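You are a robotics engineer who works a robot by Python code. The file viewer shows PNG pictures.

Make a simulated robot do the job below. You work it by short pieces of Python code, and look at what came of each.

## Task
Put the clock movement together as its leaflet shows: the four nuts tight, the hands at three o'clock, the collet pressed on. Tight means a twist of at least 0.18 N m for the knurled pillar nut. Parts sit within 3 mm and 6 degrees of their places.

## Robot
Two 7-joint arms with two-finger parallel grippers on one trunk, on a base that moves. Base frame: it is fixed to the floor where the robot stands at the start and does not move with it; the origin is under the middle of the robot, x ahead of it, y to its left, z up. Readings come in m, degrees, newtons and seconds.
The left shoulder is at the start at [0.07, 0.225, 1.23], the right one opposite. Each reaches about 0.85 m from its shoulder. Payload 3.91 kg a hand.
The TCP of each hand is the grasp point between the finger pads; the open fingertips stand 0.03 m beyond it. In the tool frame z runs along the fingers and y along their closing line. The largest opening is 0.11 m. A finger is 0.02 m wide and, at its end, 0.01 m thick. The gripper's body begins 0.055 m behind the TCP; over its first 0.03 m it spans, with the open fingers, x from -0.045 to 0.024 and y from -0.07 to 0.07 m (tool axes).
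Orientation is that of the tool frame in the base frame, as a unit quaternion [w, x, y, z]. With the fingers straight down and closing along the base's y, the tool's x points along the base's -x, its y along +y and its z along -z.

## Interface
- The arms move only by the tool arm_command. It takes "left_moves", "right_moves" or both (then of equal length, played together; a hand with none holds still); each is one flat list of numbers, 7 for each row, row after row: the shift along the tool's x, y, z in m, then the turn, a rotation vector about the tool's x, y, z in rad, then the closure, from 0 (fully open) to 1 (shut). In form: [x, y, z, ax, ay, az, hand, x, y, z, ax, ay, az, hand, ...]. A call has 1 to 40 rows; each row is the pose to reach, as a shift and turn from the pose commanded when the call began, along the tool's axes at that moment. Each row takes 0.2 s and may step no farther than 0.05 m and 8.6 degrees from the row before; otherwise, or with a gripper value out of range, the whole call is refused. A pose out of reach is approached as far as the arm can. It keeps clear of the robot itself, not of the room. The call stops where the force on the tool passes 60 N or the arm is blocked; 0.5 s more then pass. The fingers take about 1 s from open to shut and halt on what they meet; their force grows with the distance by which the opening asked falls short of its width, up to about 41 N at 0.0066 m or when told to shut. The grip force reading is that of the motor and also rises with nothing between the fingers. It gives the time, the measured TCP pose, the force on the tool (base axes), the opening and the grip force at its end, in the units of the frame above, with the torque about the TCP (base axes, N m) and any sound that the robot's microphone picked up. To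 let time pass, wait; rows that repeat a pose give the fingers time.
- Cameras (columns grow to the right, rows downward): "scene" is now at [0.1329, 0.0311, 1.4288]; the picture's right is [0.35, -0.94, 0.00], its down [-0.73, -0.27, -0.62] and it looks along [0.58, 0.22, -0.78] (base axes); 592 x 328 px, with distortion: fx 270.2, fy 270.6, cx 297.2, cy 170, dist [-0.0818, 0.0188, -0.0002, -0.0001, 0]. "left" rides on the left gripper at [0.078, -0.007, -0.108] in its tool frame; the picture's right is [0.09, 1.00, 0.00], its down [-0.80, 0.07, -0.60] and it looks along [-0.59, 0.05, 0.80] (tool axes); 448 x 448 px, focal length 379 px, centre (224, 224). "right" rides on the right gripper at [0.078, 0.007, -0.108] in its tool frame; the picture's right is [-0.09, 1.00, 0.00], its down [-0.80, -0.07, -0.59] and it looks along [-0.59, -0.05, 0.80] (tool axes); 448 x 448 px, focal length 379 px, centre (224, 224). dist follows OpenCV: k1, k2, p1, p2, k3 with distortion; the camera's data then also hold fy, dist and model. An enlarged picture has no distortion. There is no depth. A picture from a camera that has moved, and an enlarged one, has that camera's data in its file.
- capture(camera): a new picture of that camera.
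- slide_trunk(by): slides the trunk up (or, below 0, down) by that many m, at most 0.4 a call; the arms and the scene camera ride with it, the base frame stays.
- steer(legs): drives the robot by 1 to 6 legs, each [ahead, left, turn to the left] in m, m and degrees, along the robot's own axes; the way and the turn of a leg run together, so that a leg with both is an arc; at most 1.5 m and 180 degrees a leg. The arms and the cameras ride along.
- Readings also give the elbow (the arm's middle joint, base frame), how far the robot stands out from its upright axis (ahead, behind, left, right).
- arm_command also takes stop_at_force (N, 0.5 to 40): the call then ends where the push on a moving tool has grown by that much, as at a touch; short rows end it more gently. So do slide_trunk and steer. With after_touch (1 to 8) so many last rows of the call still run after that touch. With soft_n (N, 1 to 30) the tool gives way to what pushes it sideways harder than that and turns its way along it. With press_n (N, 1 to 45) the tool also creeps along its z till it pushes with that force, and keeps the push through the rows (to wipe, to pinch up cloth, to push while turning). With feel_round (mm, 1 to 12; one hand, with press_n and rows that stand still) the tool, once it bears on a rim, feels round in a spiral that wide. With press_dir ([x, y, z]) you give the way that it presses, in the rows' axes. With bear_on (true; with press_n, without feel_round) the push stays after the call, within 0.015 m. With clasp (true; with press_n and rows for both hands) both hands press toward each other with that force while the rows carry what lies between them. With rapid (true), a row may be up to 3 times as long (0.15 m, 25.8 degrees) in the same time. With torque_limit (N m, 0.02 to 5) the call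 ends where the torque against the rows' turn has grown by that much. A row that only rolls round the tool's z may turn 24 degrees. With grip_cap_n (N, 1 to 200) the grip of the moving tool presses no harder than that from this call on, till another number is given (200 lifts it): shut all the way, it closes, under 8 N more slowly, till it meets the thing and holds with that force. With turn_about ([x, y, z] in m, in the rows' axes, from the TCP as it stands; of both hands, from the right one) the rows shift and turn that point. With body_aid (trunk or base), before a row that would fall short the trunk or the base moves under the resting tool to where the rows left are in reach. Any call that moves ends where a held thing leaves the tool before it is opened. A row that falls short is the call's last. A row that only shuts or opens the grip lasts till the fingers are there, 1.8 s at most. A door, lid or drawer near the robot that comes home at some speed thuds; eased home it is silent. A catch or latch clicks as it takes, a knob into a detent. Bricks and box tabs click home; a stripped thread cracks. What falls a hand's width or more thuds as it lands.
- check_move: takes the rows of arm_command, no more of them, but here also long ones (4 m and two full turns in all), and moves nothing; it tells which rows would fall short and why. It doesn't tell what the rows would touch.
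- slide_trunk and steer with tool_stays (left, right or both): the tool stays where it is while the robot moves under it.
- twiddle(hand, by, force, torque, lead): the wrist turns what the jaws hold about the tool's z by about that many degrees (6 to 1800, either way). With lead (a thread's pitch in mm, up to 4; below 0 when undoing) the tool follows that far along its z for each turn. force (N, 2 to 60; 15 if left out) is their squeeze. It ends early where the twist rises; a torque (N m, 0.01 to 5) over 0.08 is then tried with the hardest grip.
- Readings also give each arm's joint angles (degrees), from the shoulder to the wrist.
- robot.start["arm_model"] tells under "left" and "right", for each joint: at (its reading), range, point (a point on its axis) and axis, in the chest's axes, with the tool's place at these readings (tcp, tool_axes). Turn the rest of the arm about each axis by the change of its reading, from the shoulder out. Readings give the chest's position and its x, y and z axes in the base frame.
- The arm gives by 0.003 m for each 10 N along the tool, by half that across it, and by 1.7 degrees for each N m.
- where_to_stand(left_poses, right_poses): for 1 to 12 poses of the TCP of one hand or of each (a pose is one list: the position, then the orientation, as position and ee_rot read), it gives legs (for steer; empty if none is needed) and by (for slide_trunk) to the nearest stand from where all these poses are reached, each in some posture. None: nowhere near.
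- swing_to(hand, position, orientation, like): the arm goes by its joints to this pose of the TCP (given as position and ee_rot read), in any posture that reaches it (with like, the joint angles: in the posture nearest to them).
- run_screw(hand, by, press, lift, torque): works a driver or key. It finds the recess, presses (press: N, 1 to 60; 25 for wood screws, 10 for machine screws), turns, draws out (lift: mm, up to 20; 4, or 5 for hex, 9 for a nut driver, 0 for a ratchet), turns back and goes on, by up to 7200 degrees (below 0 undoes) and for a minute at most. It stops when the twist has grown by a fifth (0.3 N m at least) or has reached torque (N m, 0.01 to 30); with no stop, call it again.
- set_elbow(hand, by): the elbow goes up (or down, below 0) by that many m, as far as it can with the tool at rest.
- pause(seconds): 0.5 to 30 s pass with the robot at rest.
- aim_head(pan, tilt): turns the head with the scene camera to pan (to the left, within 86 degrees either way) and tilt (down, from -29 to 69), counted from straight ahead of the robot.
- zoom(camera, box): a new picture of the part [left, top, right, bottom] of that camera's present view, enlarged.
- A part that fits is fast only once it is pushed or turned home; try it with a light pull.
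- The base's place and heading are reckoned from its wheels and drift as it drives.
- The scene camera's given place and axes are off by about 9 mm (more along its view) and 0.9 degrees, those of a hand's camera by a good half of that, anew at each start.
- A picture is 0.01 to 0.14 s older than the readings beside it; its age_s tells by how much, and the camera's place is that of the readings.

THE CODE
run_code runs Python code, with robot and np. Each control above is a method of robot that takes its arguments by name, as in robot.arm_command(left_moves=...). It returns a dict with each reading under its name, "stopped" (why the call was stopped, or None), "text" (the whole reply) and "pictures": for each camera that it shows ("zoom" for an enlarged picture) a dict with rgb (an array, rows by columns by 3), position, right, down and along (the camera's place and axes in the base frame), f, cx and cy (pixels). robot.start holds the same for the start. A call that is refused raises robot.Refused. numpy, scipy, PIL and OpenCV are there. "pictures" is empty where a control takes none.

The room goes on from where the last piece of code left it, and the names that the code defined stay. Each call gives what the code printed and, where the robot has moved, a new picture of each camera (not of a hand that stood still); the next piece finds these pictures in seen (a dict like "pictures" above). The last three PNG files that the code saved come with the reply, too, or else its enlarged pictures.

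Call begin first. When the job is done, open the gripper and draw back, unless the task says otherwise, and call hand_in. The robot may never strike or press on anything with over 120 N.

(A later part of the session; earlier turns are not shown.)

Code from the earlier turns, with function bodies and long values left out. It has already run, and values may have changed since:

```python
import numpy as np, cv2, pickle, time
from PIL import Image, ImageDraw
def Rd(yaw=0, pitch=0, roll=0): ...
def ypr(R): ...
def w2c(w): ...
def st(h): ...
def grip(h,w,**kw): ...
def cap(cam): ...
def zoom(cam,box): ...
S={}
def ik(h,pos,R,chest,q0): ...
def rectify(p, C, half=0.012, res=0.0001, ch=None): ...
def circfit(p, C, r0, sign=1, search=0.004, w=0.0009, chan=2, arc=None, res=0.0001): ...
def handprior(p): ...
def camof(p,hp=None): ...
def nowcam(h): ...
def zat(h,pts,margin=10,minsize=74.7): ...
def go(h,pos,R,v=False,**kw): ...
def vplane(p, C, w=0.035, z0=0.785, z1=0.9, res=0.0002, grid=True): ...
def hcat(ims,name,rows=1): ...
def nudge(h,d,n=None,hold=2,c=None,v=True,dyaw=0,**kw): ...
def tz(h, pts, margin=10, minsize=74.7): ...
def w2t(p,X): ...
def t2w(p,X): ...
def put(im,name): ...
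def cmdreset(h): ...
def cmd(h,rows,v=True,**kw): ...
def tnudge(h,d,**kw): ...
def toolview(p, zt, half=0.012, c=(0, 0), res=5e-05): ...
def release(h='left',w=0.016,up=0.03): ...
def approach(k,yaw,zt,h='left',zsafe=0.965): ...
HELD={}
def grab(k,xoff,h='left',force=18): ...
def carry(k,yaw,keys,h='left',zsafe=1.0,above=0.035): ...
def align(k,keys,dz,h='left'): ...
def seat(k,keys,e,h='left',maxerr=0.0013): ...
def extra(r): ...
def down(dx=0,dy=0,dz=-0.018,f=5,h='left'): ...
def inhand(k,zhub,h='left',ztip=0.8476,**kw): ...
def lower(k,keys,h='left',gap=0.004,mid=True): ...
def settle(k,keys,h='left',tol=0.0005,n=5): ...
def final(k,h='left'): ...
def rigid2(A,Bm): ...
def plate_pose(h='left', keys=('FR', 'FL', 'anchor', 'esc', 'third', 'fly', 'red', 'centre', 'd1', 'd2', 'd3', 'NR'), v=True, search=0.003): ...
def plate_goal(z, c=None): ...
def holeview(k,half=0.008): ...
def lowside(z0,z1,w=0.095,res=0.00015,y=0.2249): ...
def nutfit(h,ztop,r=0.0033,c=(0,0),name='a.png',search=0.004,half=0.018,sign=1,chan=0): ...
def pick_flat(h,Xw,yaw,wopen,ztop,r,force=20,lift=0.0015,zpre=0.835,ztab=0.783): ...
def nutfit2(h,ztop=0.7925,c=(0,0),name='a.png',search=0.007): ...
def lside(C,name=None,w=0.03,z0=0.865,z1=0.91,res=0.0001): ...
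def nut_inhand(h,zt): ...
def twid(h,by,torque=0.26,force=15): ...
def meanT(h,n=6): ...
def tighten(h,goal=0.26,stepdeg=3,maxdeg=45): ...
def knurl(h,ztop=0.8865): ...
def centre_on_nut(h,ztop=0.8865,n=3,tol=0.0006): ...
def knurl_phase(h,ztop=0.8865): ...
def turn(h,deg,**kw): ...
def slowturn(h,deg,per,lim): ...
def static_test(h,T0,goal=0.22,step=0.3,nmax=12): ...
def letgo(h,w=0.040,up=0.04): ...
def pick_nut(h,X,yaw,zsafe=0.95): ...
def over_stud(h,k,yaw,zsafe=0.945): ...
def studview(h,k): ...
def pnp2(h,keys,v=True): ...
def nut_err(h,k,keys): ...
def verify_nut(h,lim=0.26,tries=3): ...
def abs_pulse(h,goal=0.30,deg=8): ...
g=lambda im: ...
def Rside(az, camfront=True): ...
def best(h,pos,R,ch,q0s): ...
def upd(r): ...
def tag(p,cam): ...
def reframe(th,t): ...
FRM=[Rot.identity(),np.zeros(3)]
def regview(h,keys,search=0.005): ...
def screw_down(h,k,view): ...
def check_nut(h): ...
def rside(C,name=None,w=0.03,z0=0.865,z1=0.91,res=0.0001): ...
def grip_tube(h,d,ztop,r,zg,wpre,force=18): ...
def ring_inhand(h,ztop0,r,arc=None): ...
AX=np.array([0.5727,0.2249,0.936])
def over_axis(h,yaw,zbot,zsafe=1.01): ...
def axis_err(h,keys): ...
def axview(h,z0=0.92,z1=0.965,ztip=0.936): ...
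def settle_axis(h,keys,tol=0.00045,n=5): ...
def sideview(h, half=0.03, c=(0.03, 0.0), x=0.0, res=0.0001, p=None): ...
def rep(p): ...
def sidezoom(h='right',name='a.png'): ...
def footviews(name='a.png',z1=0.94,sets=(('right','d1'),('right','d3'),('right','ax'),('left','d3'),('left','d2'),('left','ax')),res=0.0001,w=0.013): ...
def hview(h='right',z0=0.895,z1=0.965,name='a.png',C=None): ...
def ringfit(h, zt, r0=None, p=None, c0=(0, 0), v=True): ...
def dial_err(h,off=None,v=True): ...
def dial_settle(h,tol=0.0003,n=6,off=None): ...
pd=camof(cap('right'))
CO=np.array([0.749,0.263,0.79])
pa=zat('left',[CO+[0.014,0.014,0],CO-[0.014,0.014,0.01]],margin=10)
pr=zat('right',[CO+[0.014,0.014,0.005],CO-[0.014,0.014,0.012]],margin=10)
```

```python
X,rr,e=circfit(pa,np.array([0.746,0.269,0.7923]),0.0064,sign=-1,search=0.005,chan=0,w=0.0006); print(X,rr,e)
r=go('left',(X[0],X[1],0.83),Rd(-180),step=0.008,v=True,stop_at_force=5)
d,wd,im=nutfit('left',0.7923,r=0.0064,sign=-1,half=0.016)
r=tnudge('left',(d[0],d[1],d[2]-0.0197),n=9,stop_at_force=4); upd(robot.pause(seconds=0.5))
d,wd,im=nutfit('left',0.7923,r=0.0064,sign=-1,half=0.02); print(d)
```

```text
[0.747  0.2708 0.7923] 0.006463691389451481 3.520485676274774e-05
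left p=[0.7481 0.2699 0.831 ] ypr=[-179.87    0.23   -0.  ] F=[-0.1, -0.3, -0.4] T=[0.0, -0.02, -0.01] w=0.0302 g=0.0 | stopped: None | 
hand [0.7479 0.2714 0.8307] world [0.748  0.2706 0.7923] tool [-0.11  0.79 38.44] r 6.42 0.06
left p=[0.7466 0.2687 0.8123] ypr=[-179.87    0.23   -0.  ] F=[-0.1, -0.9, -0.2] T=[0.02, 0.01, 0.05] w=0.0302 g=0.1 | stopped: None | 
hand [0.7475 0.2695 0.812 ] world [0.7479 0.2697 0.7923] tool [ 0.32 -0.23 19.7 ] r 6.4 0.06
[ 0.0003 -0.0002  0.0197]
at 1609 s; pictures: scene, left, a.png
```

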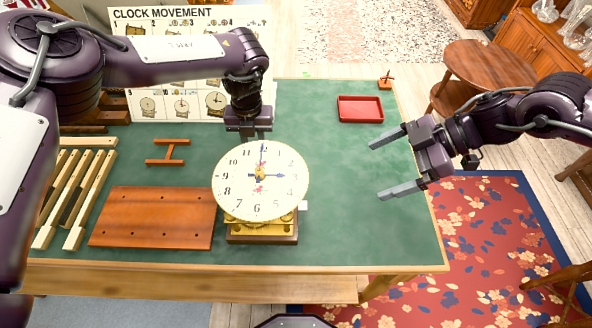

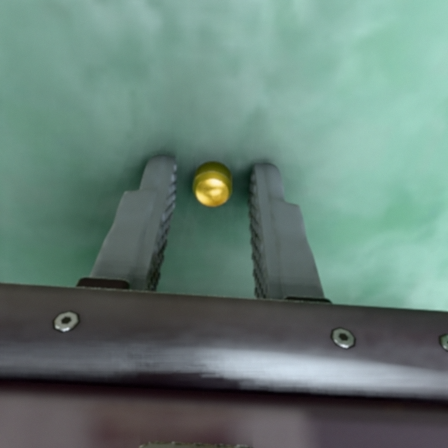

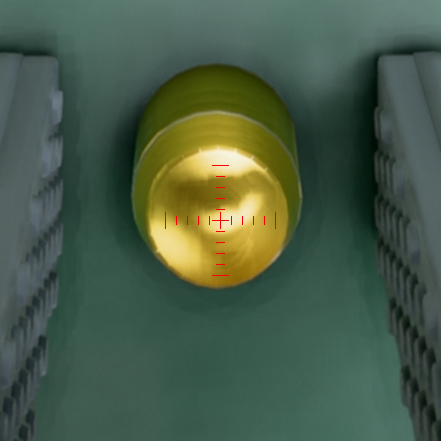

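```python
r=grip('left',0.022); r=cmd('left',[0,0,0,0,0,0,1.0],grip_cap_n=15); upd(robot.pause(seconds=0.8)); print(st('left'))
r=cmd('left',[0,0,0,0,0,0,1.0]*4,grip_cap_n=200); upd(robot.pause(seconds=0.8)); print(st('left'))
HELD['zg']=handprior(cap('left'))[0][2]; print(HELD['zg'])
r=nudge('left',(0,0,0.02),n=5); upd(robot.pause(seconds=0.5))
ztool=HELD['zg']-0.7923
p=tz('left',[[0,0,ztool+0.004]],margin=32)
X,rr,e=circfit(p,t2w(p,[0,0,ztool]),0.0064,search=0.0025,chan=0,w=0.0005,sign=-1); HELD['top']=w2t(p,X); HELD['bot']=HELD['top']+[0,0,0.0123]; print(HELD['top']*1000,rr,e)
hcat([toolview(p,ztool,half=0.012),toolview(p,ztool+0.0033,half=0.012),toolview(p,ztool+0.0123,half=0.012)],'a.png')
```

```text
left p=[0.7472 0.269  0.8124] ypr=[-179.87    0.23   -0.  ] F=[-0.3, 0.8, -0.8] T=[0.01, -0.01, 0.01] w=0.022 g=0.0 | stopped: None | 
left p=[0.7479 0.2692 0.8124] ypr=[-179.87   -0.11   -0.11] F=[0.0, 0.8, 1.6] T=[0.01, -0.03, -0.01] w=0.0152 g=12.3 | stopped: None | 
left p=[0.7472 0.2693 0.8121] ypr=[-179.87   -0.12   -0.23] F=[-0.4, 0.2, 0.4] T=[0.0, 0.0, 0.03] w=0.0152 g=12.2
left p=[0.7469 0.2694 0.8124] ypr=[-179.87   -0.23   -0.11] F=[0.5, 0.0, 0.2] T=[0.0, -0.01, -0.01] w=0.015 g=40.9 | stopped: None | 
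left p=[0.747  0.2694 0.8124] ypr=[-179.87   -0.23   -0.11] F=[-0.6, 0.7, -0.7] T=[0.0, 0.01, 0.01] w=0.015 g=41.3
0.8120401188122565
left p=[0.7478 0.2691 0.8332] ypr=[-179.87   -0.23   -0.11] F=[0.6, -0.1, 0.0] T=[0.0, 0.0, -0.01] w=0.015 g=41.2 | stopped: None | 
[-0.3856  0.2063 19.7409] 0.006294545045934434 8.025229547735968e-05
at 1616 s; pictures: scene, left, a.png
```

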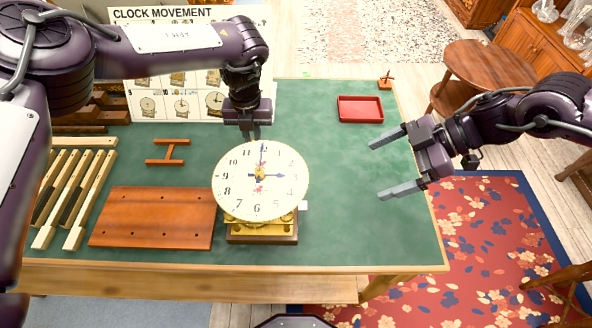

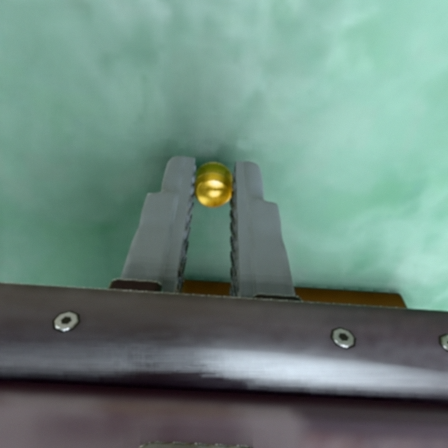

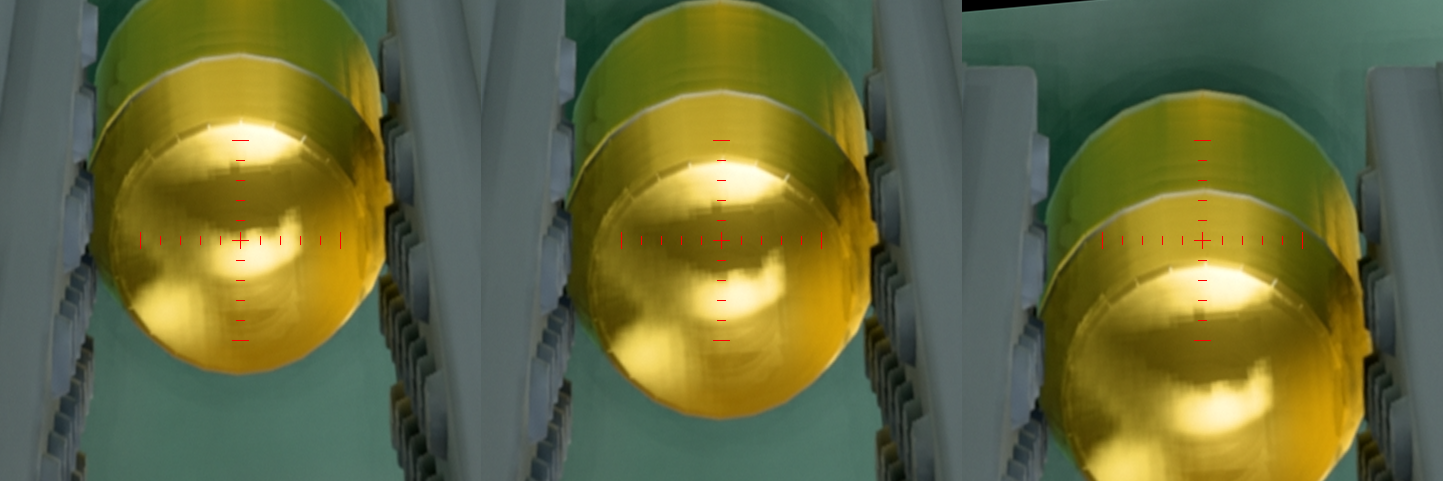

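```python
HELD['top']=np.array([-0.00045,0.0,0.01974]); HELD['bot']=HELD['top']+[0,0,0.0123]
r=go('left',(0.748,0.2695,1.0),Rd(-180),step=0.012,v=True)
r=go('left',(0.572,0.225,1.0),Rd(-90),step=0.015,v=True); print(S['left_joint angles'])
e=dial_err('left')
r=tnudge('left',(e[0],e[1],e[2]-0.037),n=10,stop_at_force=3.5); upd(robot.pause(seconds=0.5))
e=dial_err('left'); p=hview('left',z1=0.96)
```

```text
left p=[0.747  0.2692 1.0002] ypr=[-179.87   -0.23   -0.11] F=[0.5, -0.3, -0.1] T=[0.01, 0.01, 0.0] w=0.015 g=41.0 | stopped: None | 
left p=[0.5702 0.2252 1.0002] ypr=[-90.01  -0.24   0.08] F=[0.1, 0.1, -0.3] T=[0.0, 0.0, -0.03] w=0.015 g=41.0 | stopped: None | 
[129.3, 22.5, -114.3, 110.8, -70.3, 30.5, 85.2]
err tool mm [ 0.82 -1.07] bottom above dial 64.76
left p=[0.5723 0.2258 0.9709] ypr=[-90.26  -0.24   0.08] F=[-0.4, 0.6, 0.4] T=[-0.04, -0.02, 0.01] w=0.015 g=40.8 | stopped: None | 
err tool mm [-0.05 -0.3 ] bottom above dial 35.73
at 1627 s; pictures: scene, left, a.png
```

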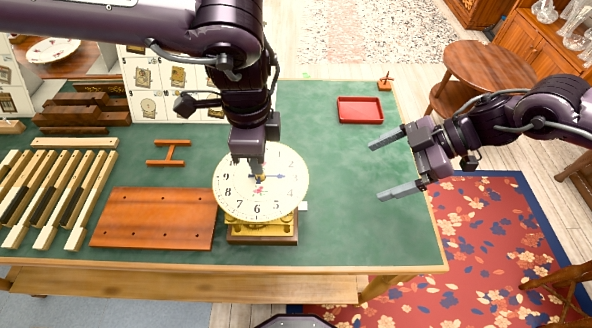

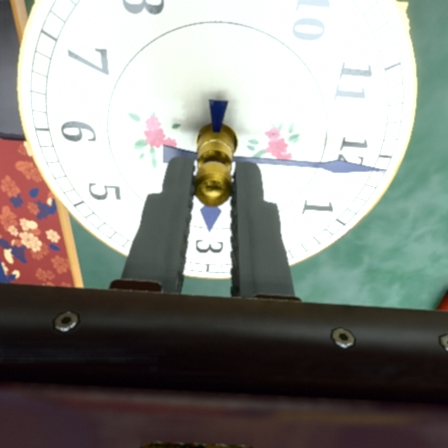

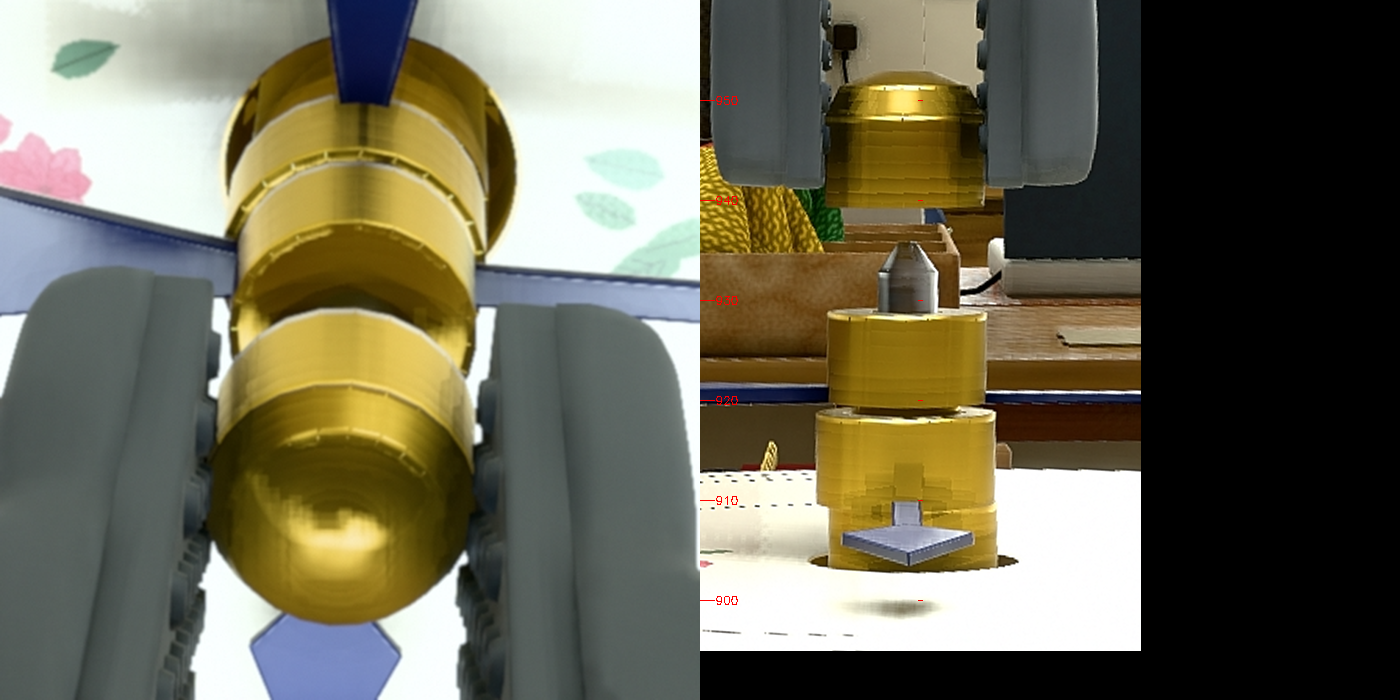

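```python
p=tz('left',[[0,0,0.04]],margin=32)
hcat([toolview(p,0.0427,half=0.012),toolview(p,0.032,half=0.012)],'b.png')
r=tnudge('left',(0,0.0,0.0115),n=14,stop_at_force=4); r_=upd(robot.pause(seconds=0.6)); print(r_['left_mean force'], r['text'][-300:])
e=dial_err('left'); p=hview('left',z1=0.96)
```

```text
left p=[0.5718 0.2258 0.9618] ypr=[-90.26  -0.24   0.08] F=[0.1, 0.2, 0.7] T=[0.02, -0.01, 0.02] w=0.015 g=41.2 | stopped: None | 
[0.12, -0.16, 1.42] .0, -90.0]
trunk travel left (down, up): [-0.651, 0.289]
robot x, y, heading: [0.1597, 0.1396, 0.0]
stands out: [0.506, 0.265, 0.41, 0.566]
chest position: [0.1622, 0.1536, 1.1584]
chest axes: [[1.0, -0.0029, -0.0036], [0.0028, 0.9999, -0.0136], [0.0037, 0.0136, 0.9999]]
head pan, tilt: [-0.1, 55.0]
err tool mm [-0.28 -0.01] bottom above dial 25.09
at 1631 s; pictures: scene, left, b.png, a.png
```

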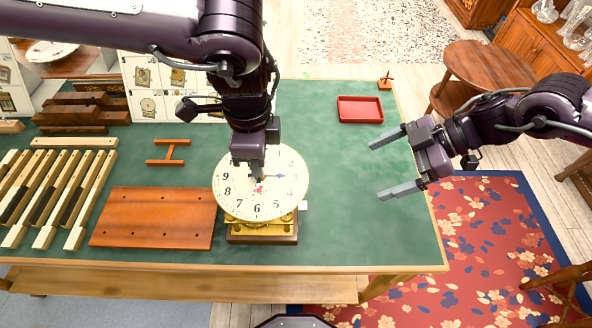

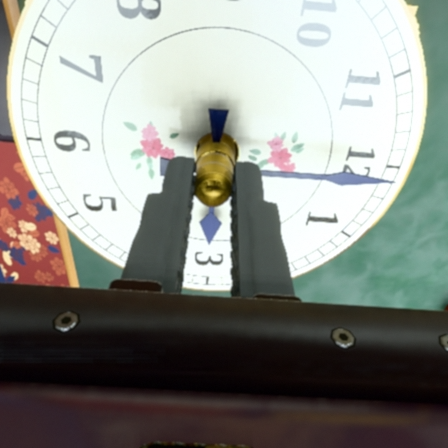

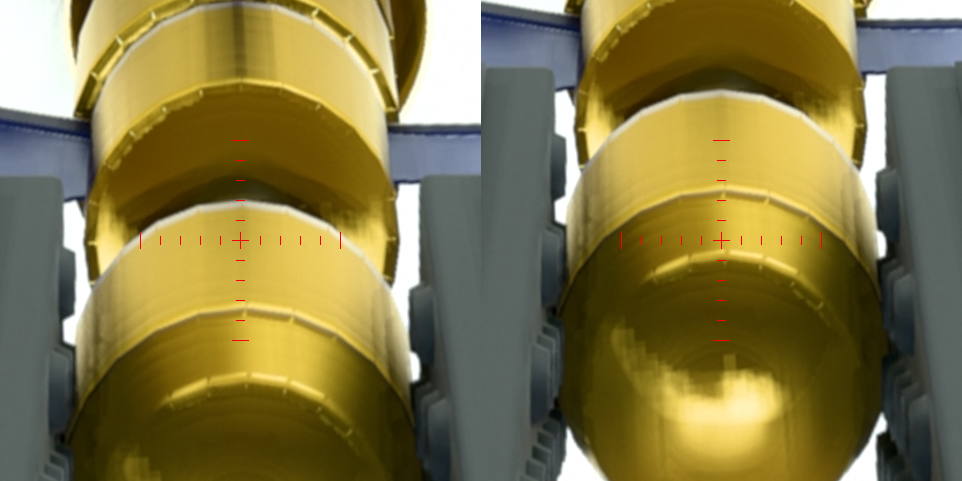

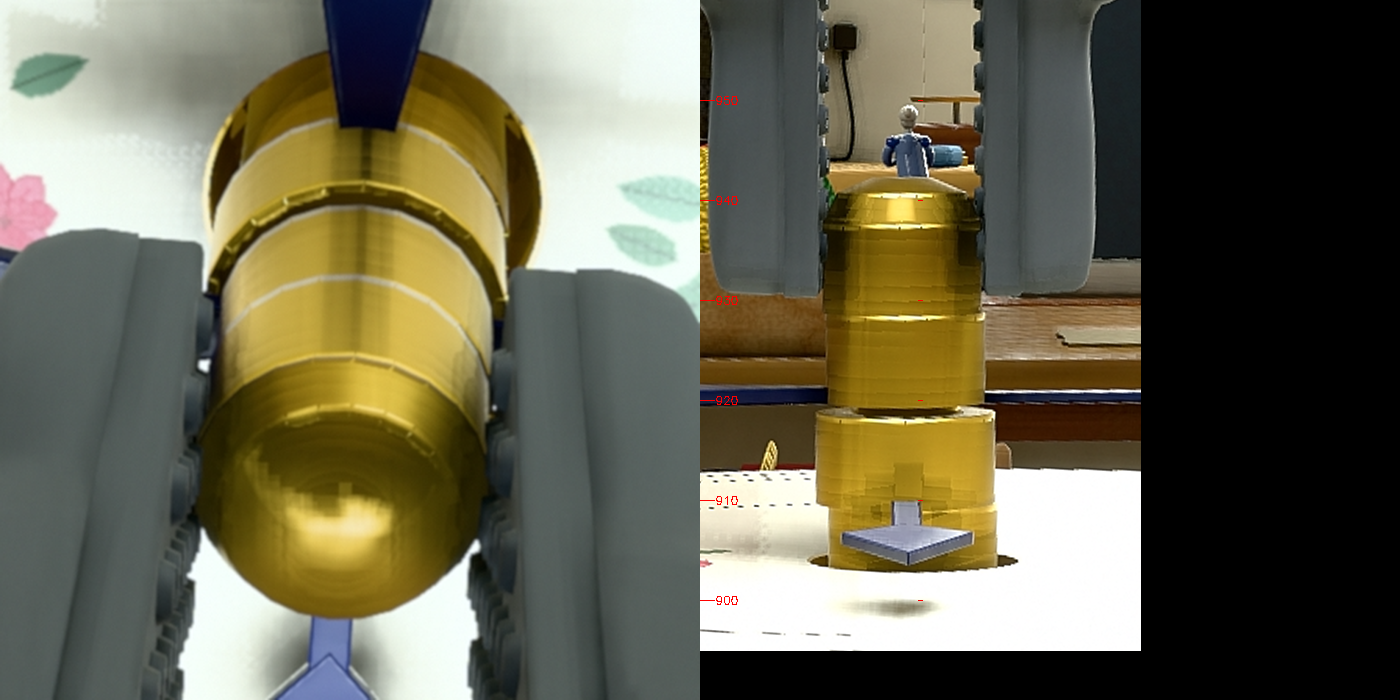

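```python
r=cmd('left',[0,0,0,0,0,0,1.0]*12,press_n=15); print([l for l in r['text'].split('\n') if not l.startswith(('left_j','right_','chest','stands','robot x','trunk','head'))])
r_=upd(robot.pause(seconds=0.6)); print(r_['left_mean force'])
e=dial_err('left'); p=hview('left',z1=0.96)
```

```text
left p=[0.5718 0.2255 0.9618] ypr=[-90.18  -0.16   0.33] F=[-0.1, 0.8, 14.9] T=[0.06, 0.04, 0.01] w=0.015 g=40.6 | stopped: None | heard: snap
['time_s: 1633.3', 'left_position: [0.5815, 0.2166, 0.9618]', 'left_ee_rot: [0.003, 0.711, 0.703, 0.001]', 'left_wrist_force: [-0.1, 0.8, 14.9]', 'left_mean force: [-0.06, 0.91, 13.96]', 'left_torque: [0.06, 0.04, 0.01]', 'left_width: 0.015', 'left_grasp_force: 40.6', 'left_elbow: [0.4653, 0.458, 1.3115]', "left joints allow a turn about the tool's z of: [270.0, -90.0]", 'heard: snap']
[-0.57, 0.8, 15.94]
err tool mm [ 0.11 -0.29] bottom above dial 25.06
at 1634 s; pictures: scene, a.png
```

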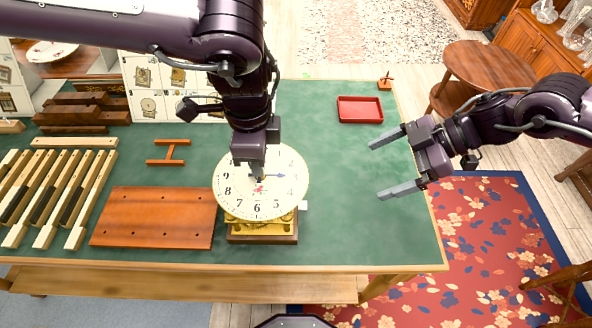

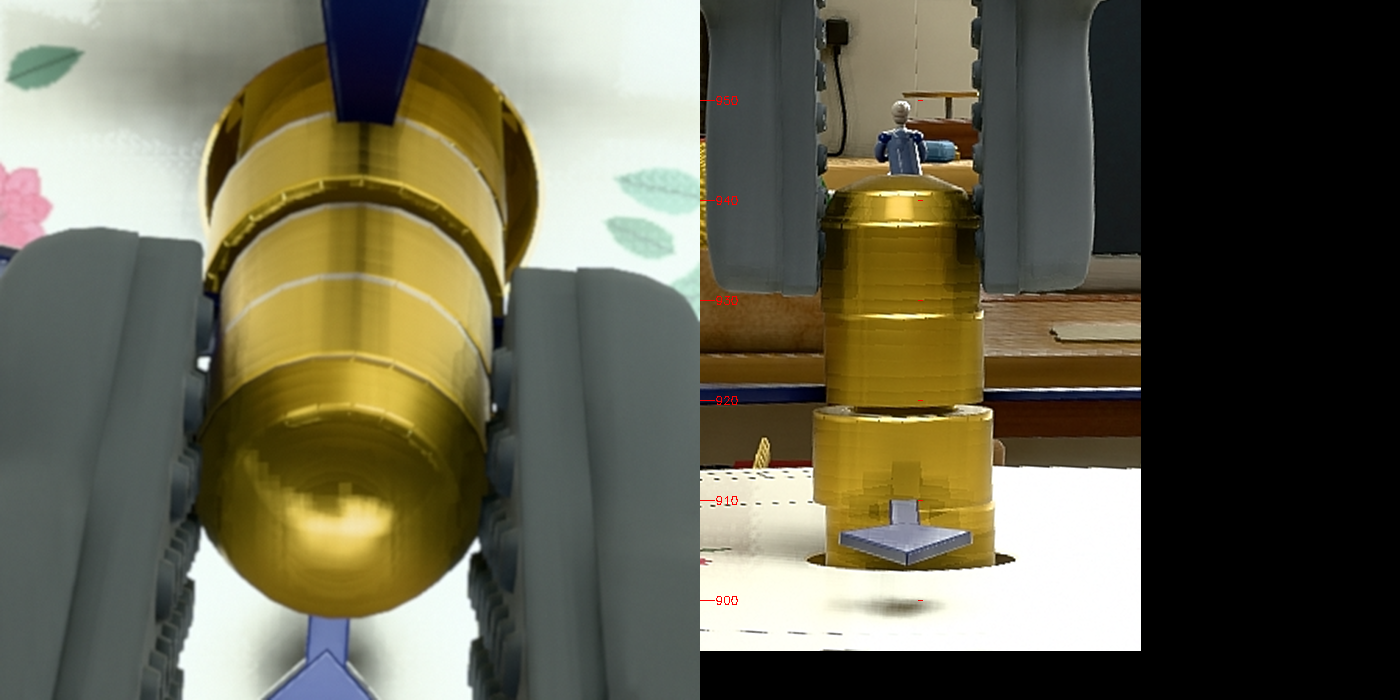

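```python
r=tnudge('left',(0,0,-0.0035),n=5); r_=upd(robot.pause(seconds=0.6)); print(r_['left_mean force']); e=dial_err('left')
for i in range(6):
    r=tnudge('left',(0,0,-0.0007),n=2,v=False); r_=upd(robot.pause(seconds=0.6)); print(r_['left_mean force'],extra(r)[-40:]); e=dial_err('left')
    if r_['left_mean force'][2]<-1.5: break
p=hview('left',z1=0.96)
```

```text
left p=[0.572  0.2255 0.9618] ypr=[-90.18  -0.16   0.33] F=[0.5, -0.9, 5.8] T=[0.0, 0.01, 0.02] w=0.015 g=41.3 | stopped: None | 
[0.23, 0.25, 5.93]
err tool mm [ 0.1  -0.28] bottom above dial 25.08
[0.35, -0.23, 6.26] rn about the tool's z of: [270.0, -90.0]
err tool mm [ 0.11 -0.28] bottom above dial 25.08
[0.39, -0.23, 4.6] rn about the tool's z of: [270.0, -90.0]
err tool mm [ 0.08 -0.28] bottom above dial 25.23
[1.03, -0.31, 2.74] rn about the tool's z of: [270.0, -90.0]
err tool mm [ 0.04 -0.35] bottom above dial 25.5
[1.17, -0.47, 1.88] rn about the tool's z of: [270.0, -90.0]
err tool mm [-0.06 -0.34] bottom above dial 25.52
[1.06, 0.65, -1.51] rn about the tool's z of: [270.0, -90.0]
err tool mm [ 0.29 -0.34] bottom above dial 25.65
at 1644 s; pictures: scene, a.png
```

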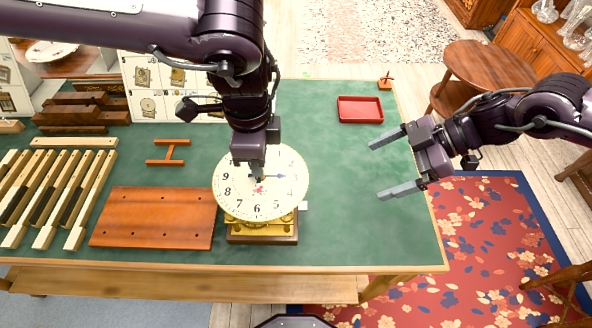

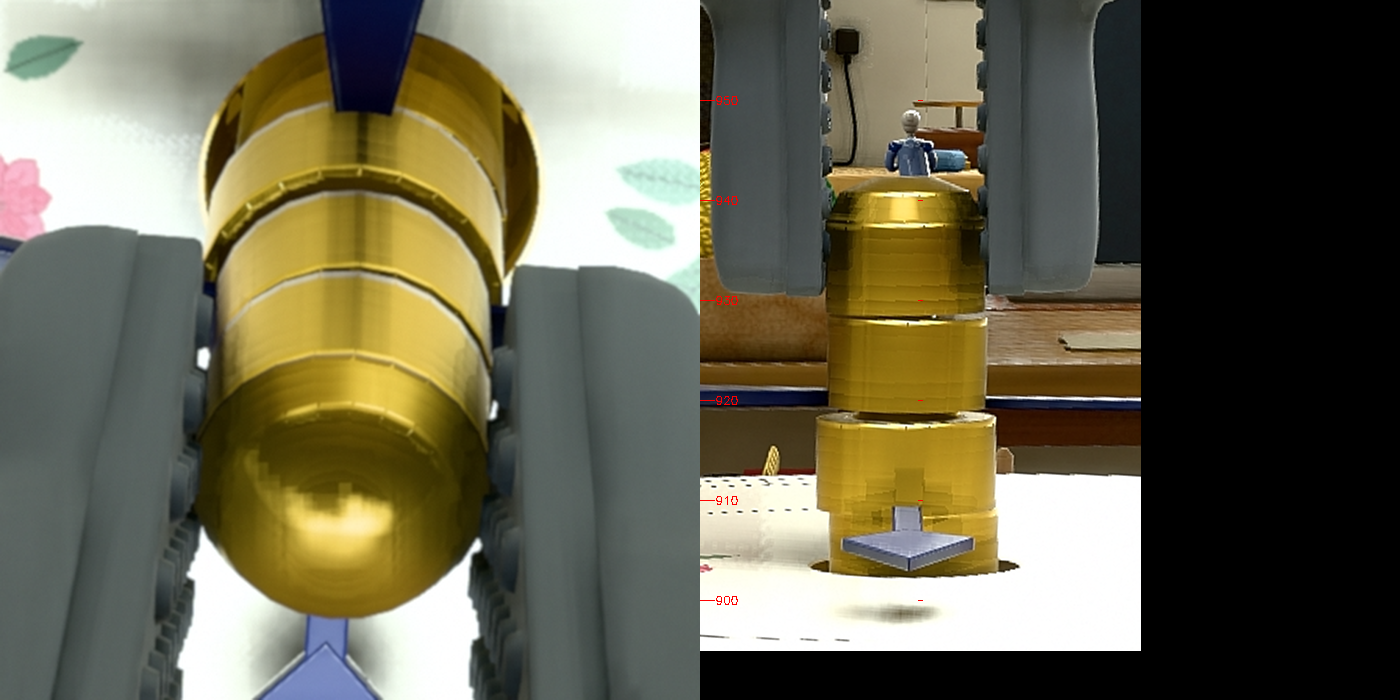

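```python
for i in range(3):
    r=tnudge('left',(0,0,-0.0006),n=2,v=False); r_=upd(robot.pause(seconds=0.8)); print(r_['left_mean force'],'heard' in r['text'] or 'heard' in r_['text']); e=dial_err('left')
    if r_['left_mean force'][2]<-2.8: break
for i in range(6):
    r=tnudge('left',(0,0,0.0007),n=2,v=False); r_=upd(robot.pause(seconds=0.8)); print(r_['left_mean force'],'heard' in r['text'] or 'heard' in r_['text']); e=dial_err('left')
    if r_['left_mean force'][2]>-0.3: break
p=hview('left',z1=0.96)
```

```text
[1.29, -0.26, -1.12] False
err tool mm [ 0.19 -0.33] bottom above dial 25.73
[1.33, -0.35, -0.8] False
err tool mm [ 0.17 -0.31] bottom above dial 25.74
[1.31, -0.11, -2.84] False
err tool mm [-0.05 -0.27] bottom above dial 26.27
[0.92, -0.12, -1.48] False
err tool mm [-0.13 -0.27] bottom above dial 26.29
[1.18, -0.45, -0.32] False
err tool mm [-0.27 -0.25] bottom above dial 25.57
[1.27, 0.77, 1.78] False
err tool mm [ 0.19 -0.24] bottom above dial 25.49
at 1654 s; pictures: scene, a.png
```

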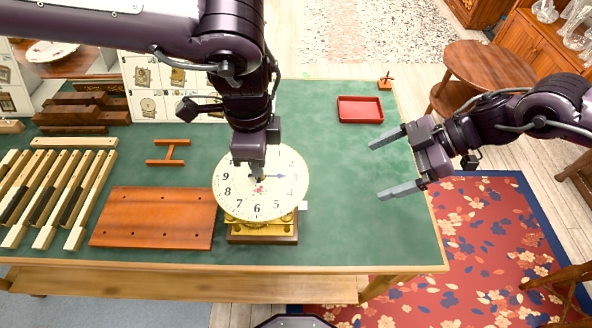

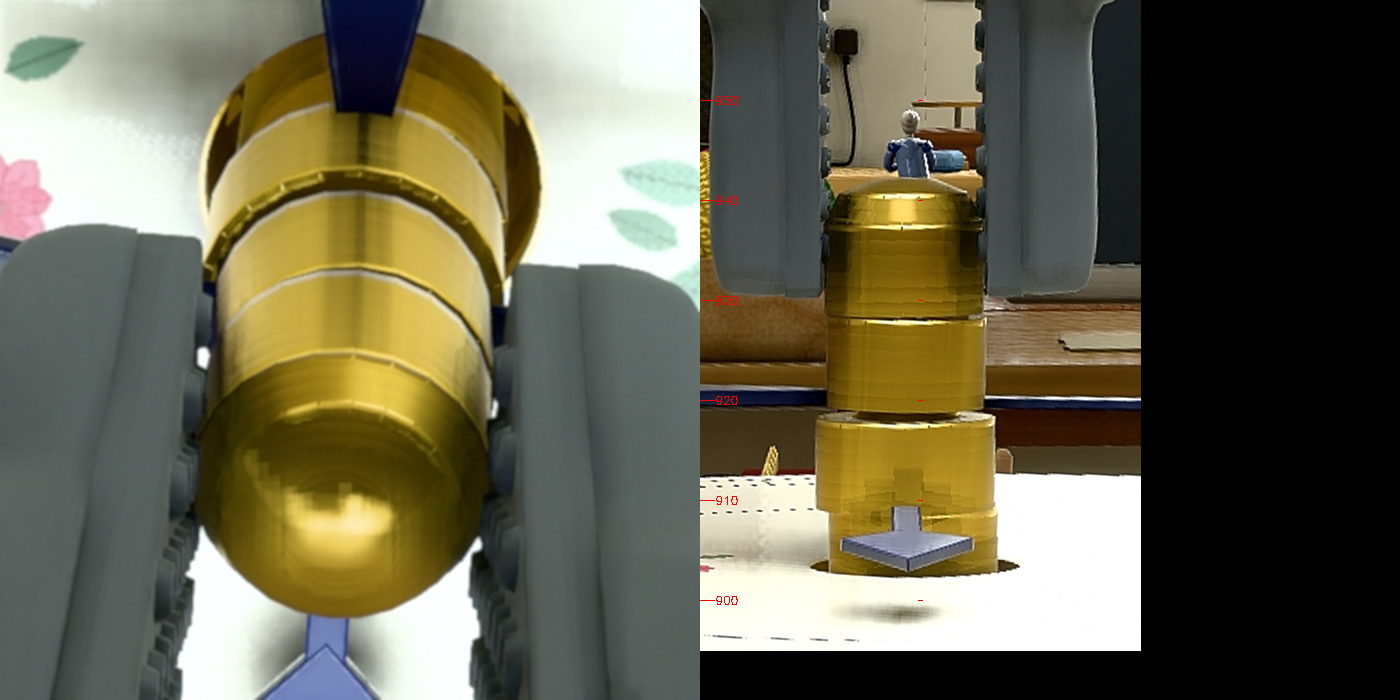

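```python
r=grip('left',0.03); upd(robot.pause(seconds=0.6))
r=nudge('left',(0,0,0.05),n=10); upd(robot.pause(seconds=0.5)); cmdreset('left')
r=go('left',(0.5727,0.19,1.10),Rd(-90),c=0,step=0.015,v=True)
pd=camof(cap('left'))
s=rside(np.r_[AX[:2],0.92],w=0.022,z0=0.895,z1=0.96,res=0.0001)
s=s if isinstance(s,np.ndarray) else s[-1]
pz=zat('left',[[AX[0]+a,AX[1]+b,0.904] for a in(-.095,.095) for b in(-.095,.095)],margin=0)
hcat([rectify(pz,np.r_[AX[:2],0.9045],0.1,0.00025),s],'a.png')
```

```text
left p=[0.5695 0.2247 0.9603] ypr=[-90.18  -0.16   0.33] F=[-0.3, 0.1, -0.1] T=[-0.01, 0.01, 0.01] w=0.0297 g=0.1 | stopped: None | 
left p=[0.5727 0.2258 1.0112] ypr=[-90.18  -0.16   0.33] F=[0.2, 0.5, -0.4] T=[-0.01, -0.01, -0.01] w=0.0297 g=0.2 | stopped: None | 
left p=[0.5699 0.189  1.0991] ypr=[-89.85   0.     0.  ] F=[-0.5, 0.2, 0.3] T=[-0.04, 0.0, 0.01] w=0.11 g=0.0 | stopped: None |
at 1661 s; pictures: scene, left, a.png
```

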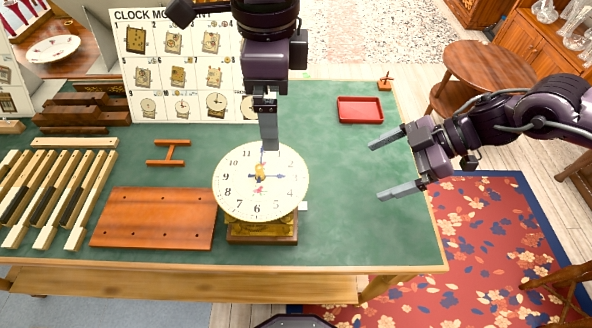

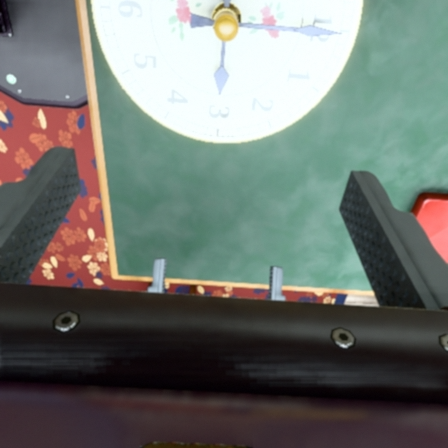

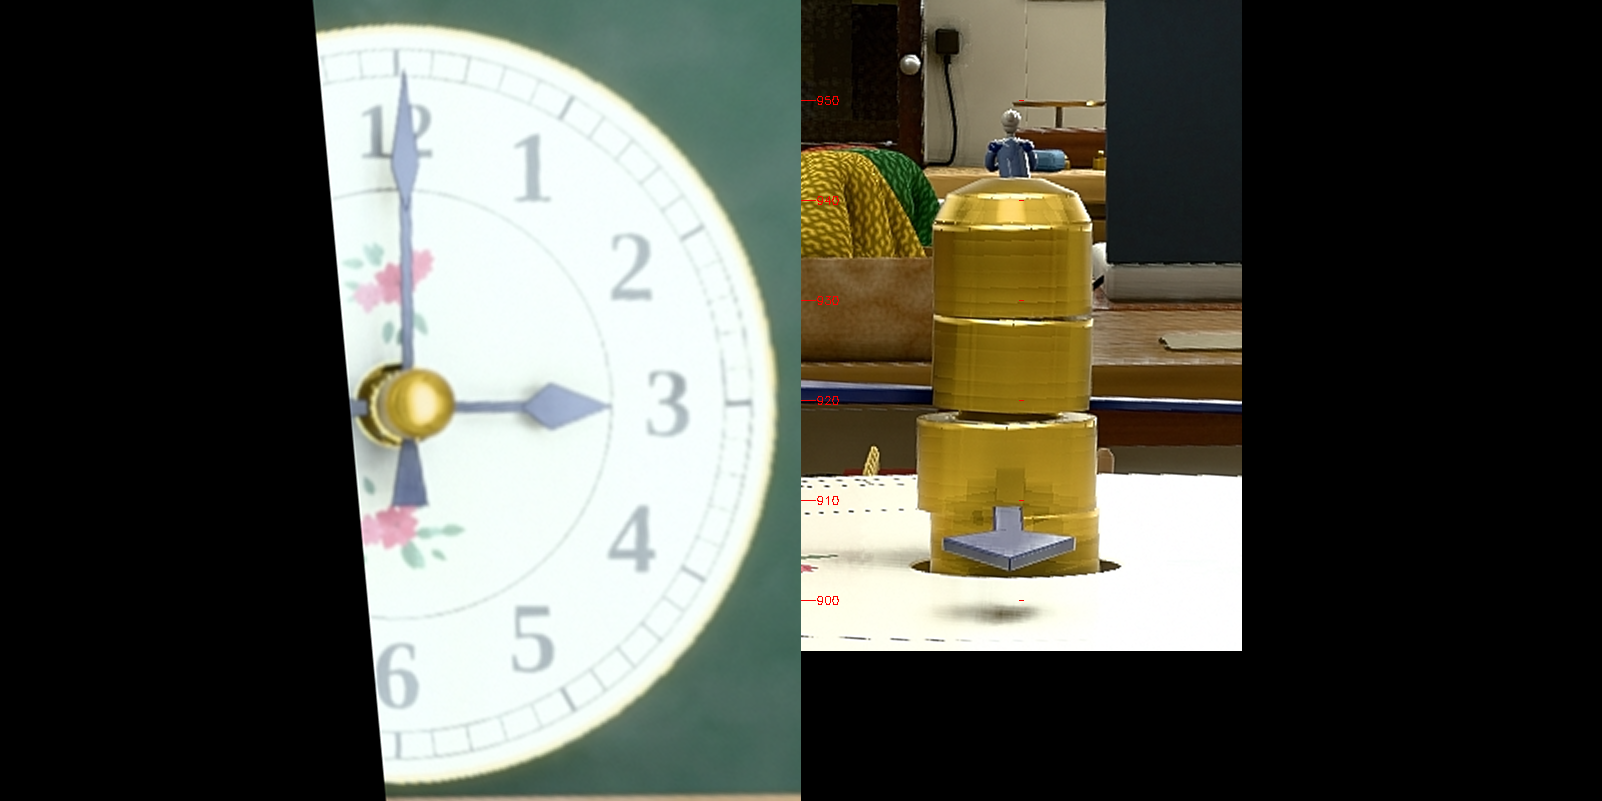

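```python
pz=zat('right',[[0.47,0.16,0.79],[0.68,0.16,0.79],[0.47,0.16,0.95],[0.68,0.16,0.95]],margin=4)
side_r=np.asarray(pz['rgb'])[::-1,::-1]
r=go('left',(0.56,0.50,1.08),Rd(-90),step=0.025,v=True)
r=go('right',(0.56,-0.18,1.06),Rd(90),step=0.025,v=True)
ims=[np.asarray(zoom('scene',b)['rgb']) for b in ([105,18,200,70],[190,18,285,70],[105,55,200,107],[190,55,285,107],[105,80,200,132],[190,80,285,132])]
hcat(ims,'a.png',rows=3)
put(np.array(Image.fromarray(np.ascontiguousarray(side_r)).resize((896,896),Image.LANCZOS)),'b.png')
put(np.asarray(zoom('scene',[170,130,370,255])['rgb']),'c.png')
```

```text
NOT DONE: left hand would fall short: row 12, 13 (row 12: joint 3, 5 at its end (1 is at the shoulder); short by 0.009 m and 0.0 degrees; another posture of the arm reaches the last pose; with body_aid the robot looks for a place from which the rows are in reach)
right p=[ 0.5605 -0.1796  1.058 ] ypr=[89.99  0.    0.  ] F=[-1.0, -0.6, -0.3] T=[-0.03, 0.0, -0.01] w=0.1101 g=0.1 | stopped: None |
at 1664 s; pictures: scene, right, a.png, b.png, c.png
```

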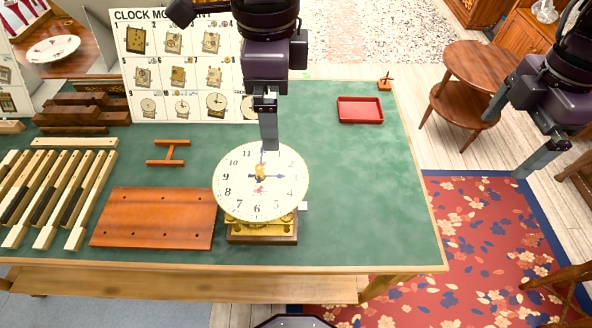

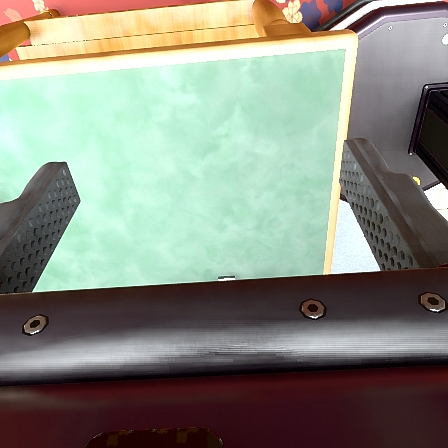

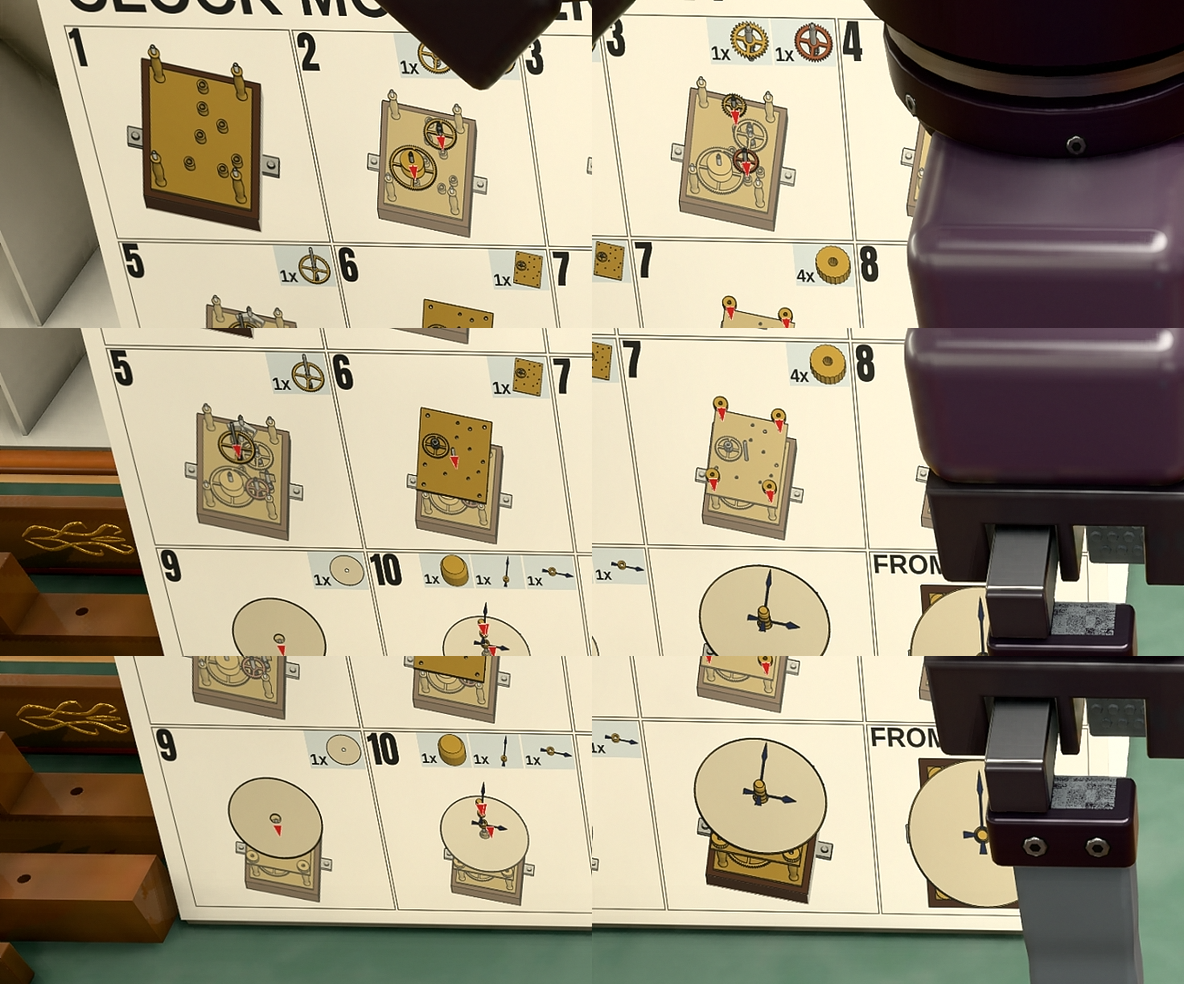

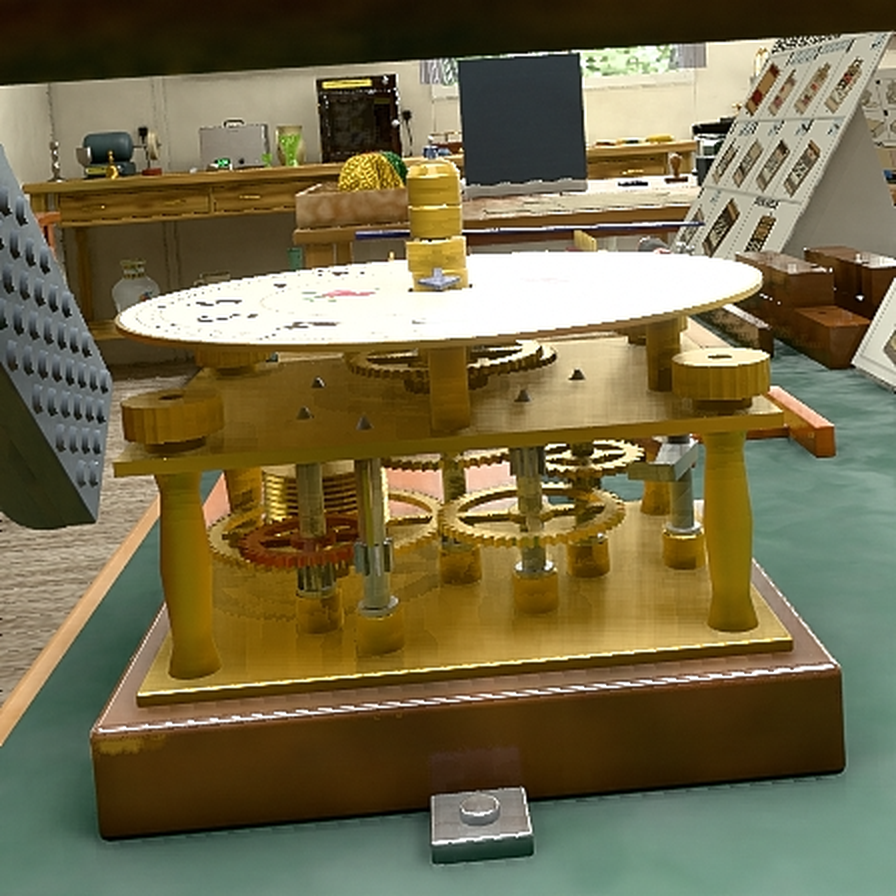

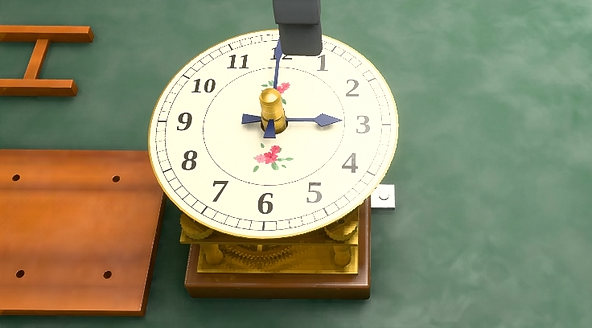

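```python
r=go('left',(0.575,0.40,1.06),Rd(-90,-15),step=0.025,v=True)
r=go('left',(0.575,0.50,1.03),Rd(-90,-45),step=0.025,v=True)
upd(robot.pause(seconds=5))
ims=[np.asarray(zoom('scene',b)['rgb']) for b in ([190,18,285,70],[190,52,285,104],[170,130,370,255],[320,60,420,130])]
hcat(ims,'a.png',rows=2)
print(st('left'),st('right'))
```

```text
left p=[0.5747 0.4008 1.0618] ypr=[-89.63 -14.95  -0.48] F=[0.7, 0.6, -0.4] T=[0.0, -0.02, 0.01] w=0.11 g=0.2 | stopped: None | 
left p=[0.5743 0.4994 1.0307] ypr=[-90.01 -44.97   0.11] F=[-0.4, -0.5, -0.5] T=[-0.02, -0.01, 0.03] w=0.11 g=0.0 | stopped: None | 
left p=[0.5743 0.4996 1.0306] ypr=[-89.91 -45.     0.07] F=[-0.5, 0.4, 0.0] T=[0.03, 0.0, -0.01] w=0.11 g=0.2 right p=[ 0.5603 -0.1791  1.0579] ypr=[89.99  0.    0.  ] F=[-0.7, 0.8, 0.0] T=[0.01, 0.02, 0.0] w=0.1101 g=0.1
at 1675 s; pictures: scene, left, a.png
```

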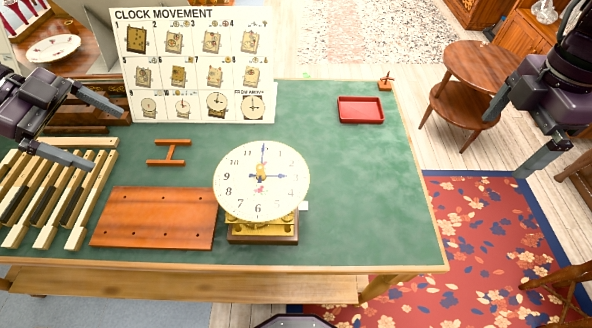

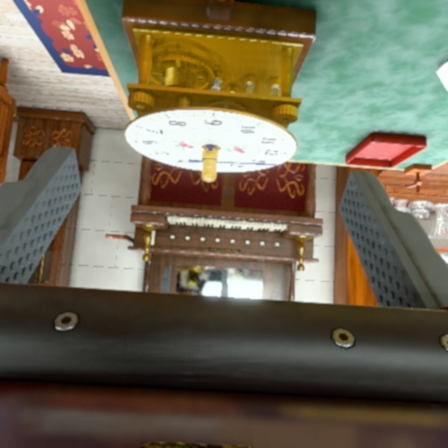

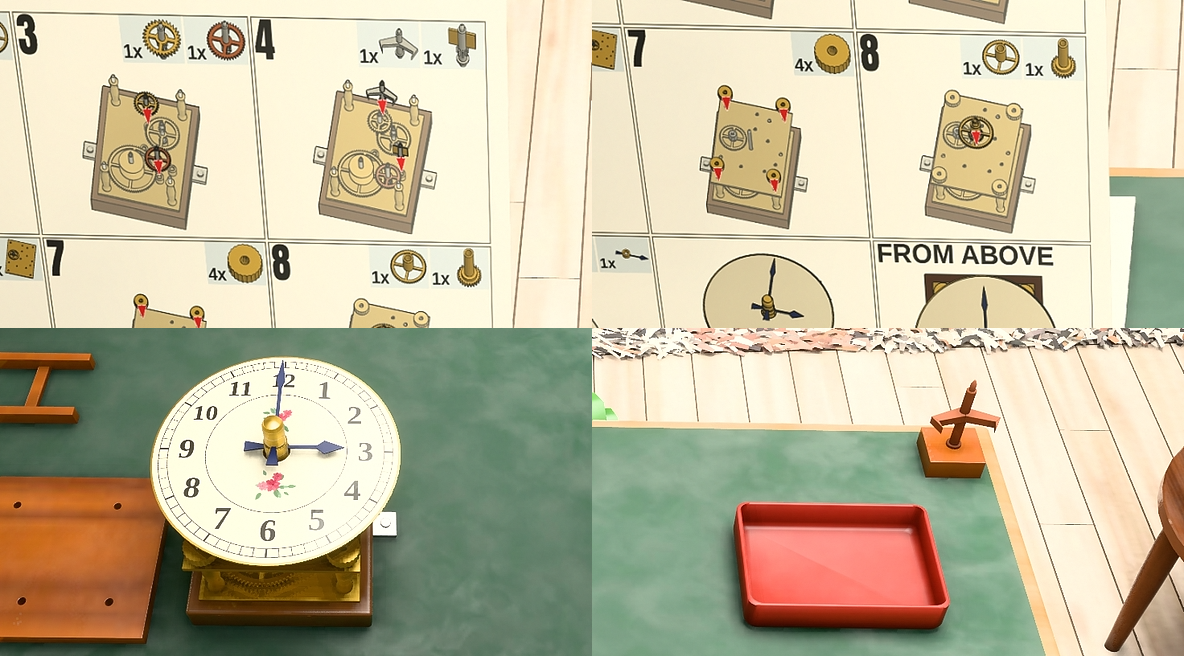

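Request:
hand_in()

```text
Handed in.
```

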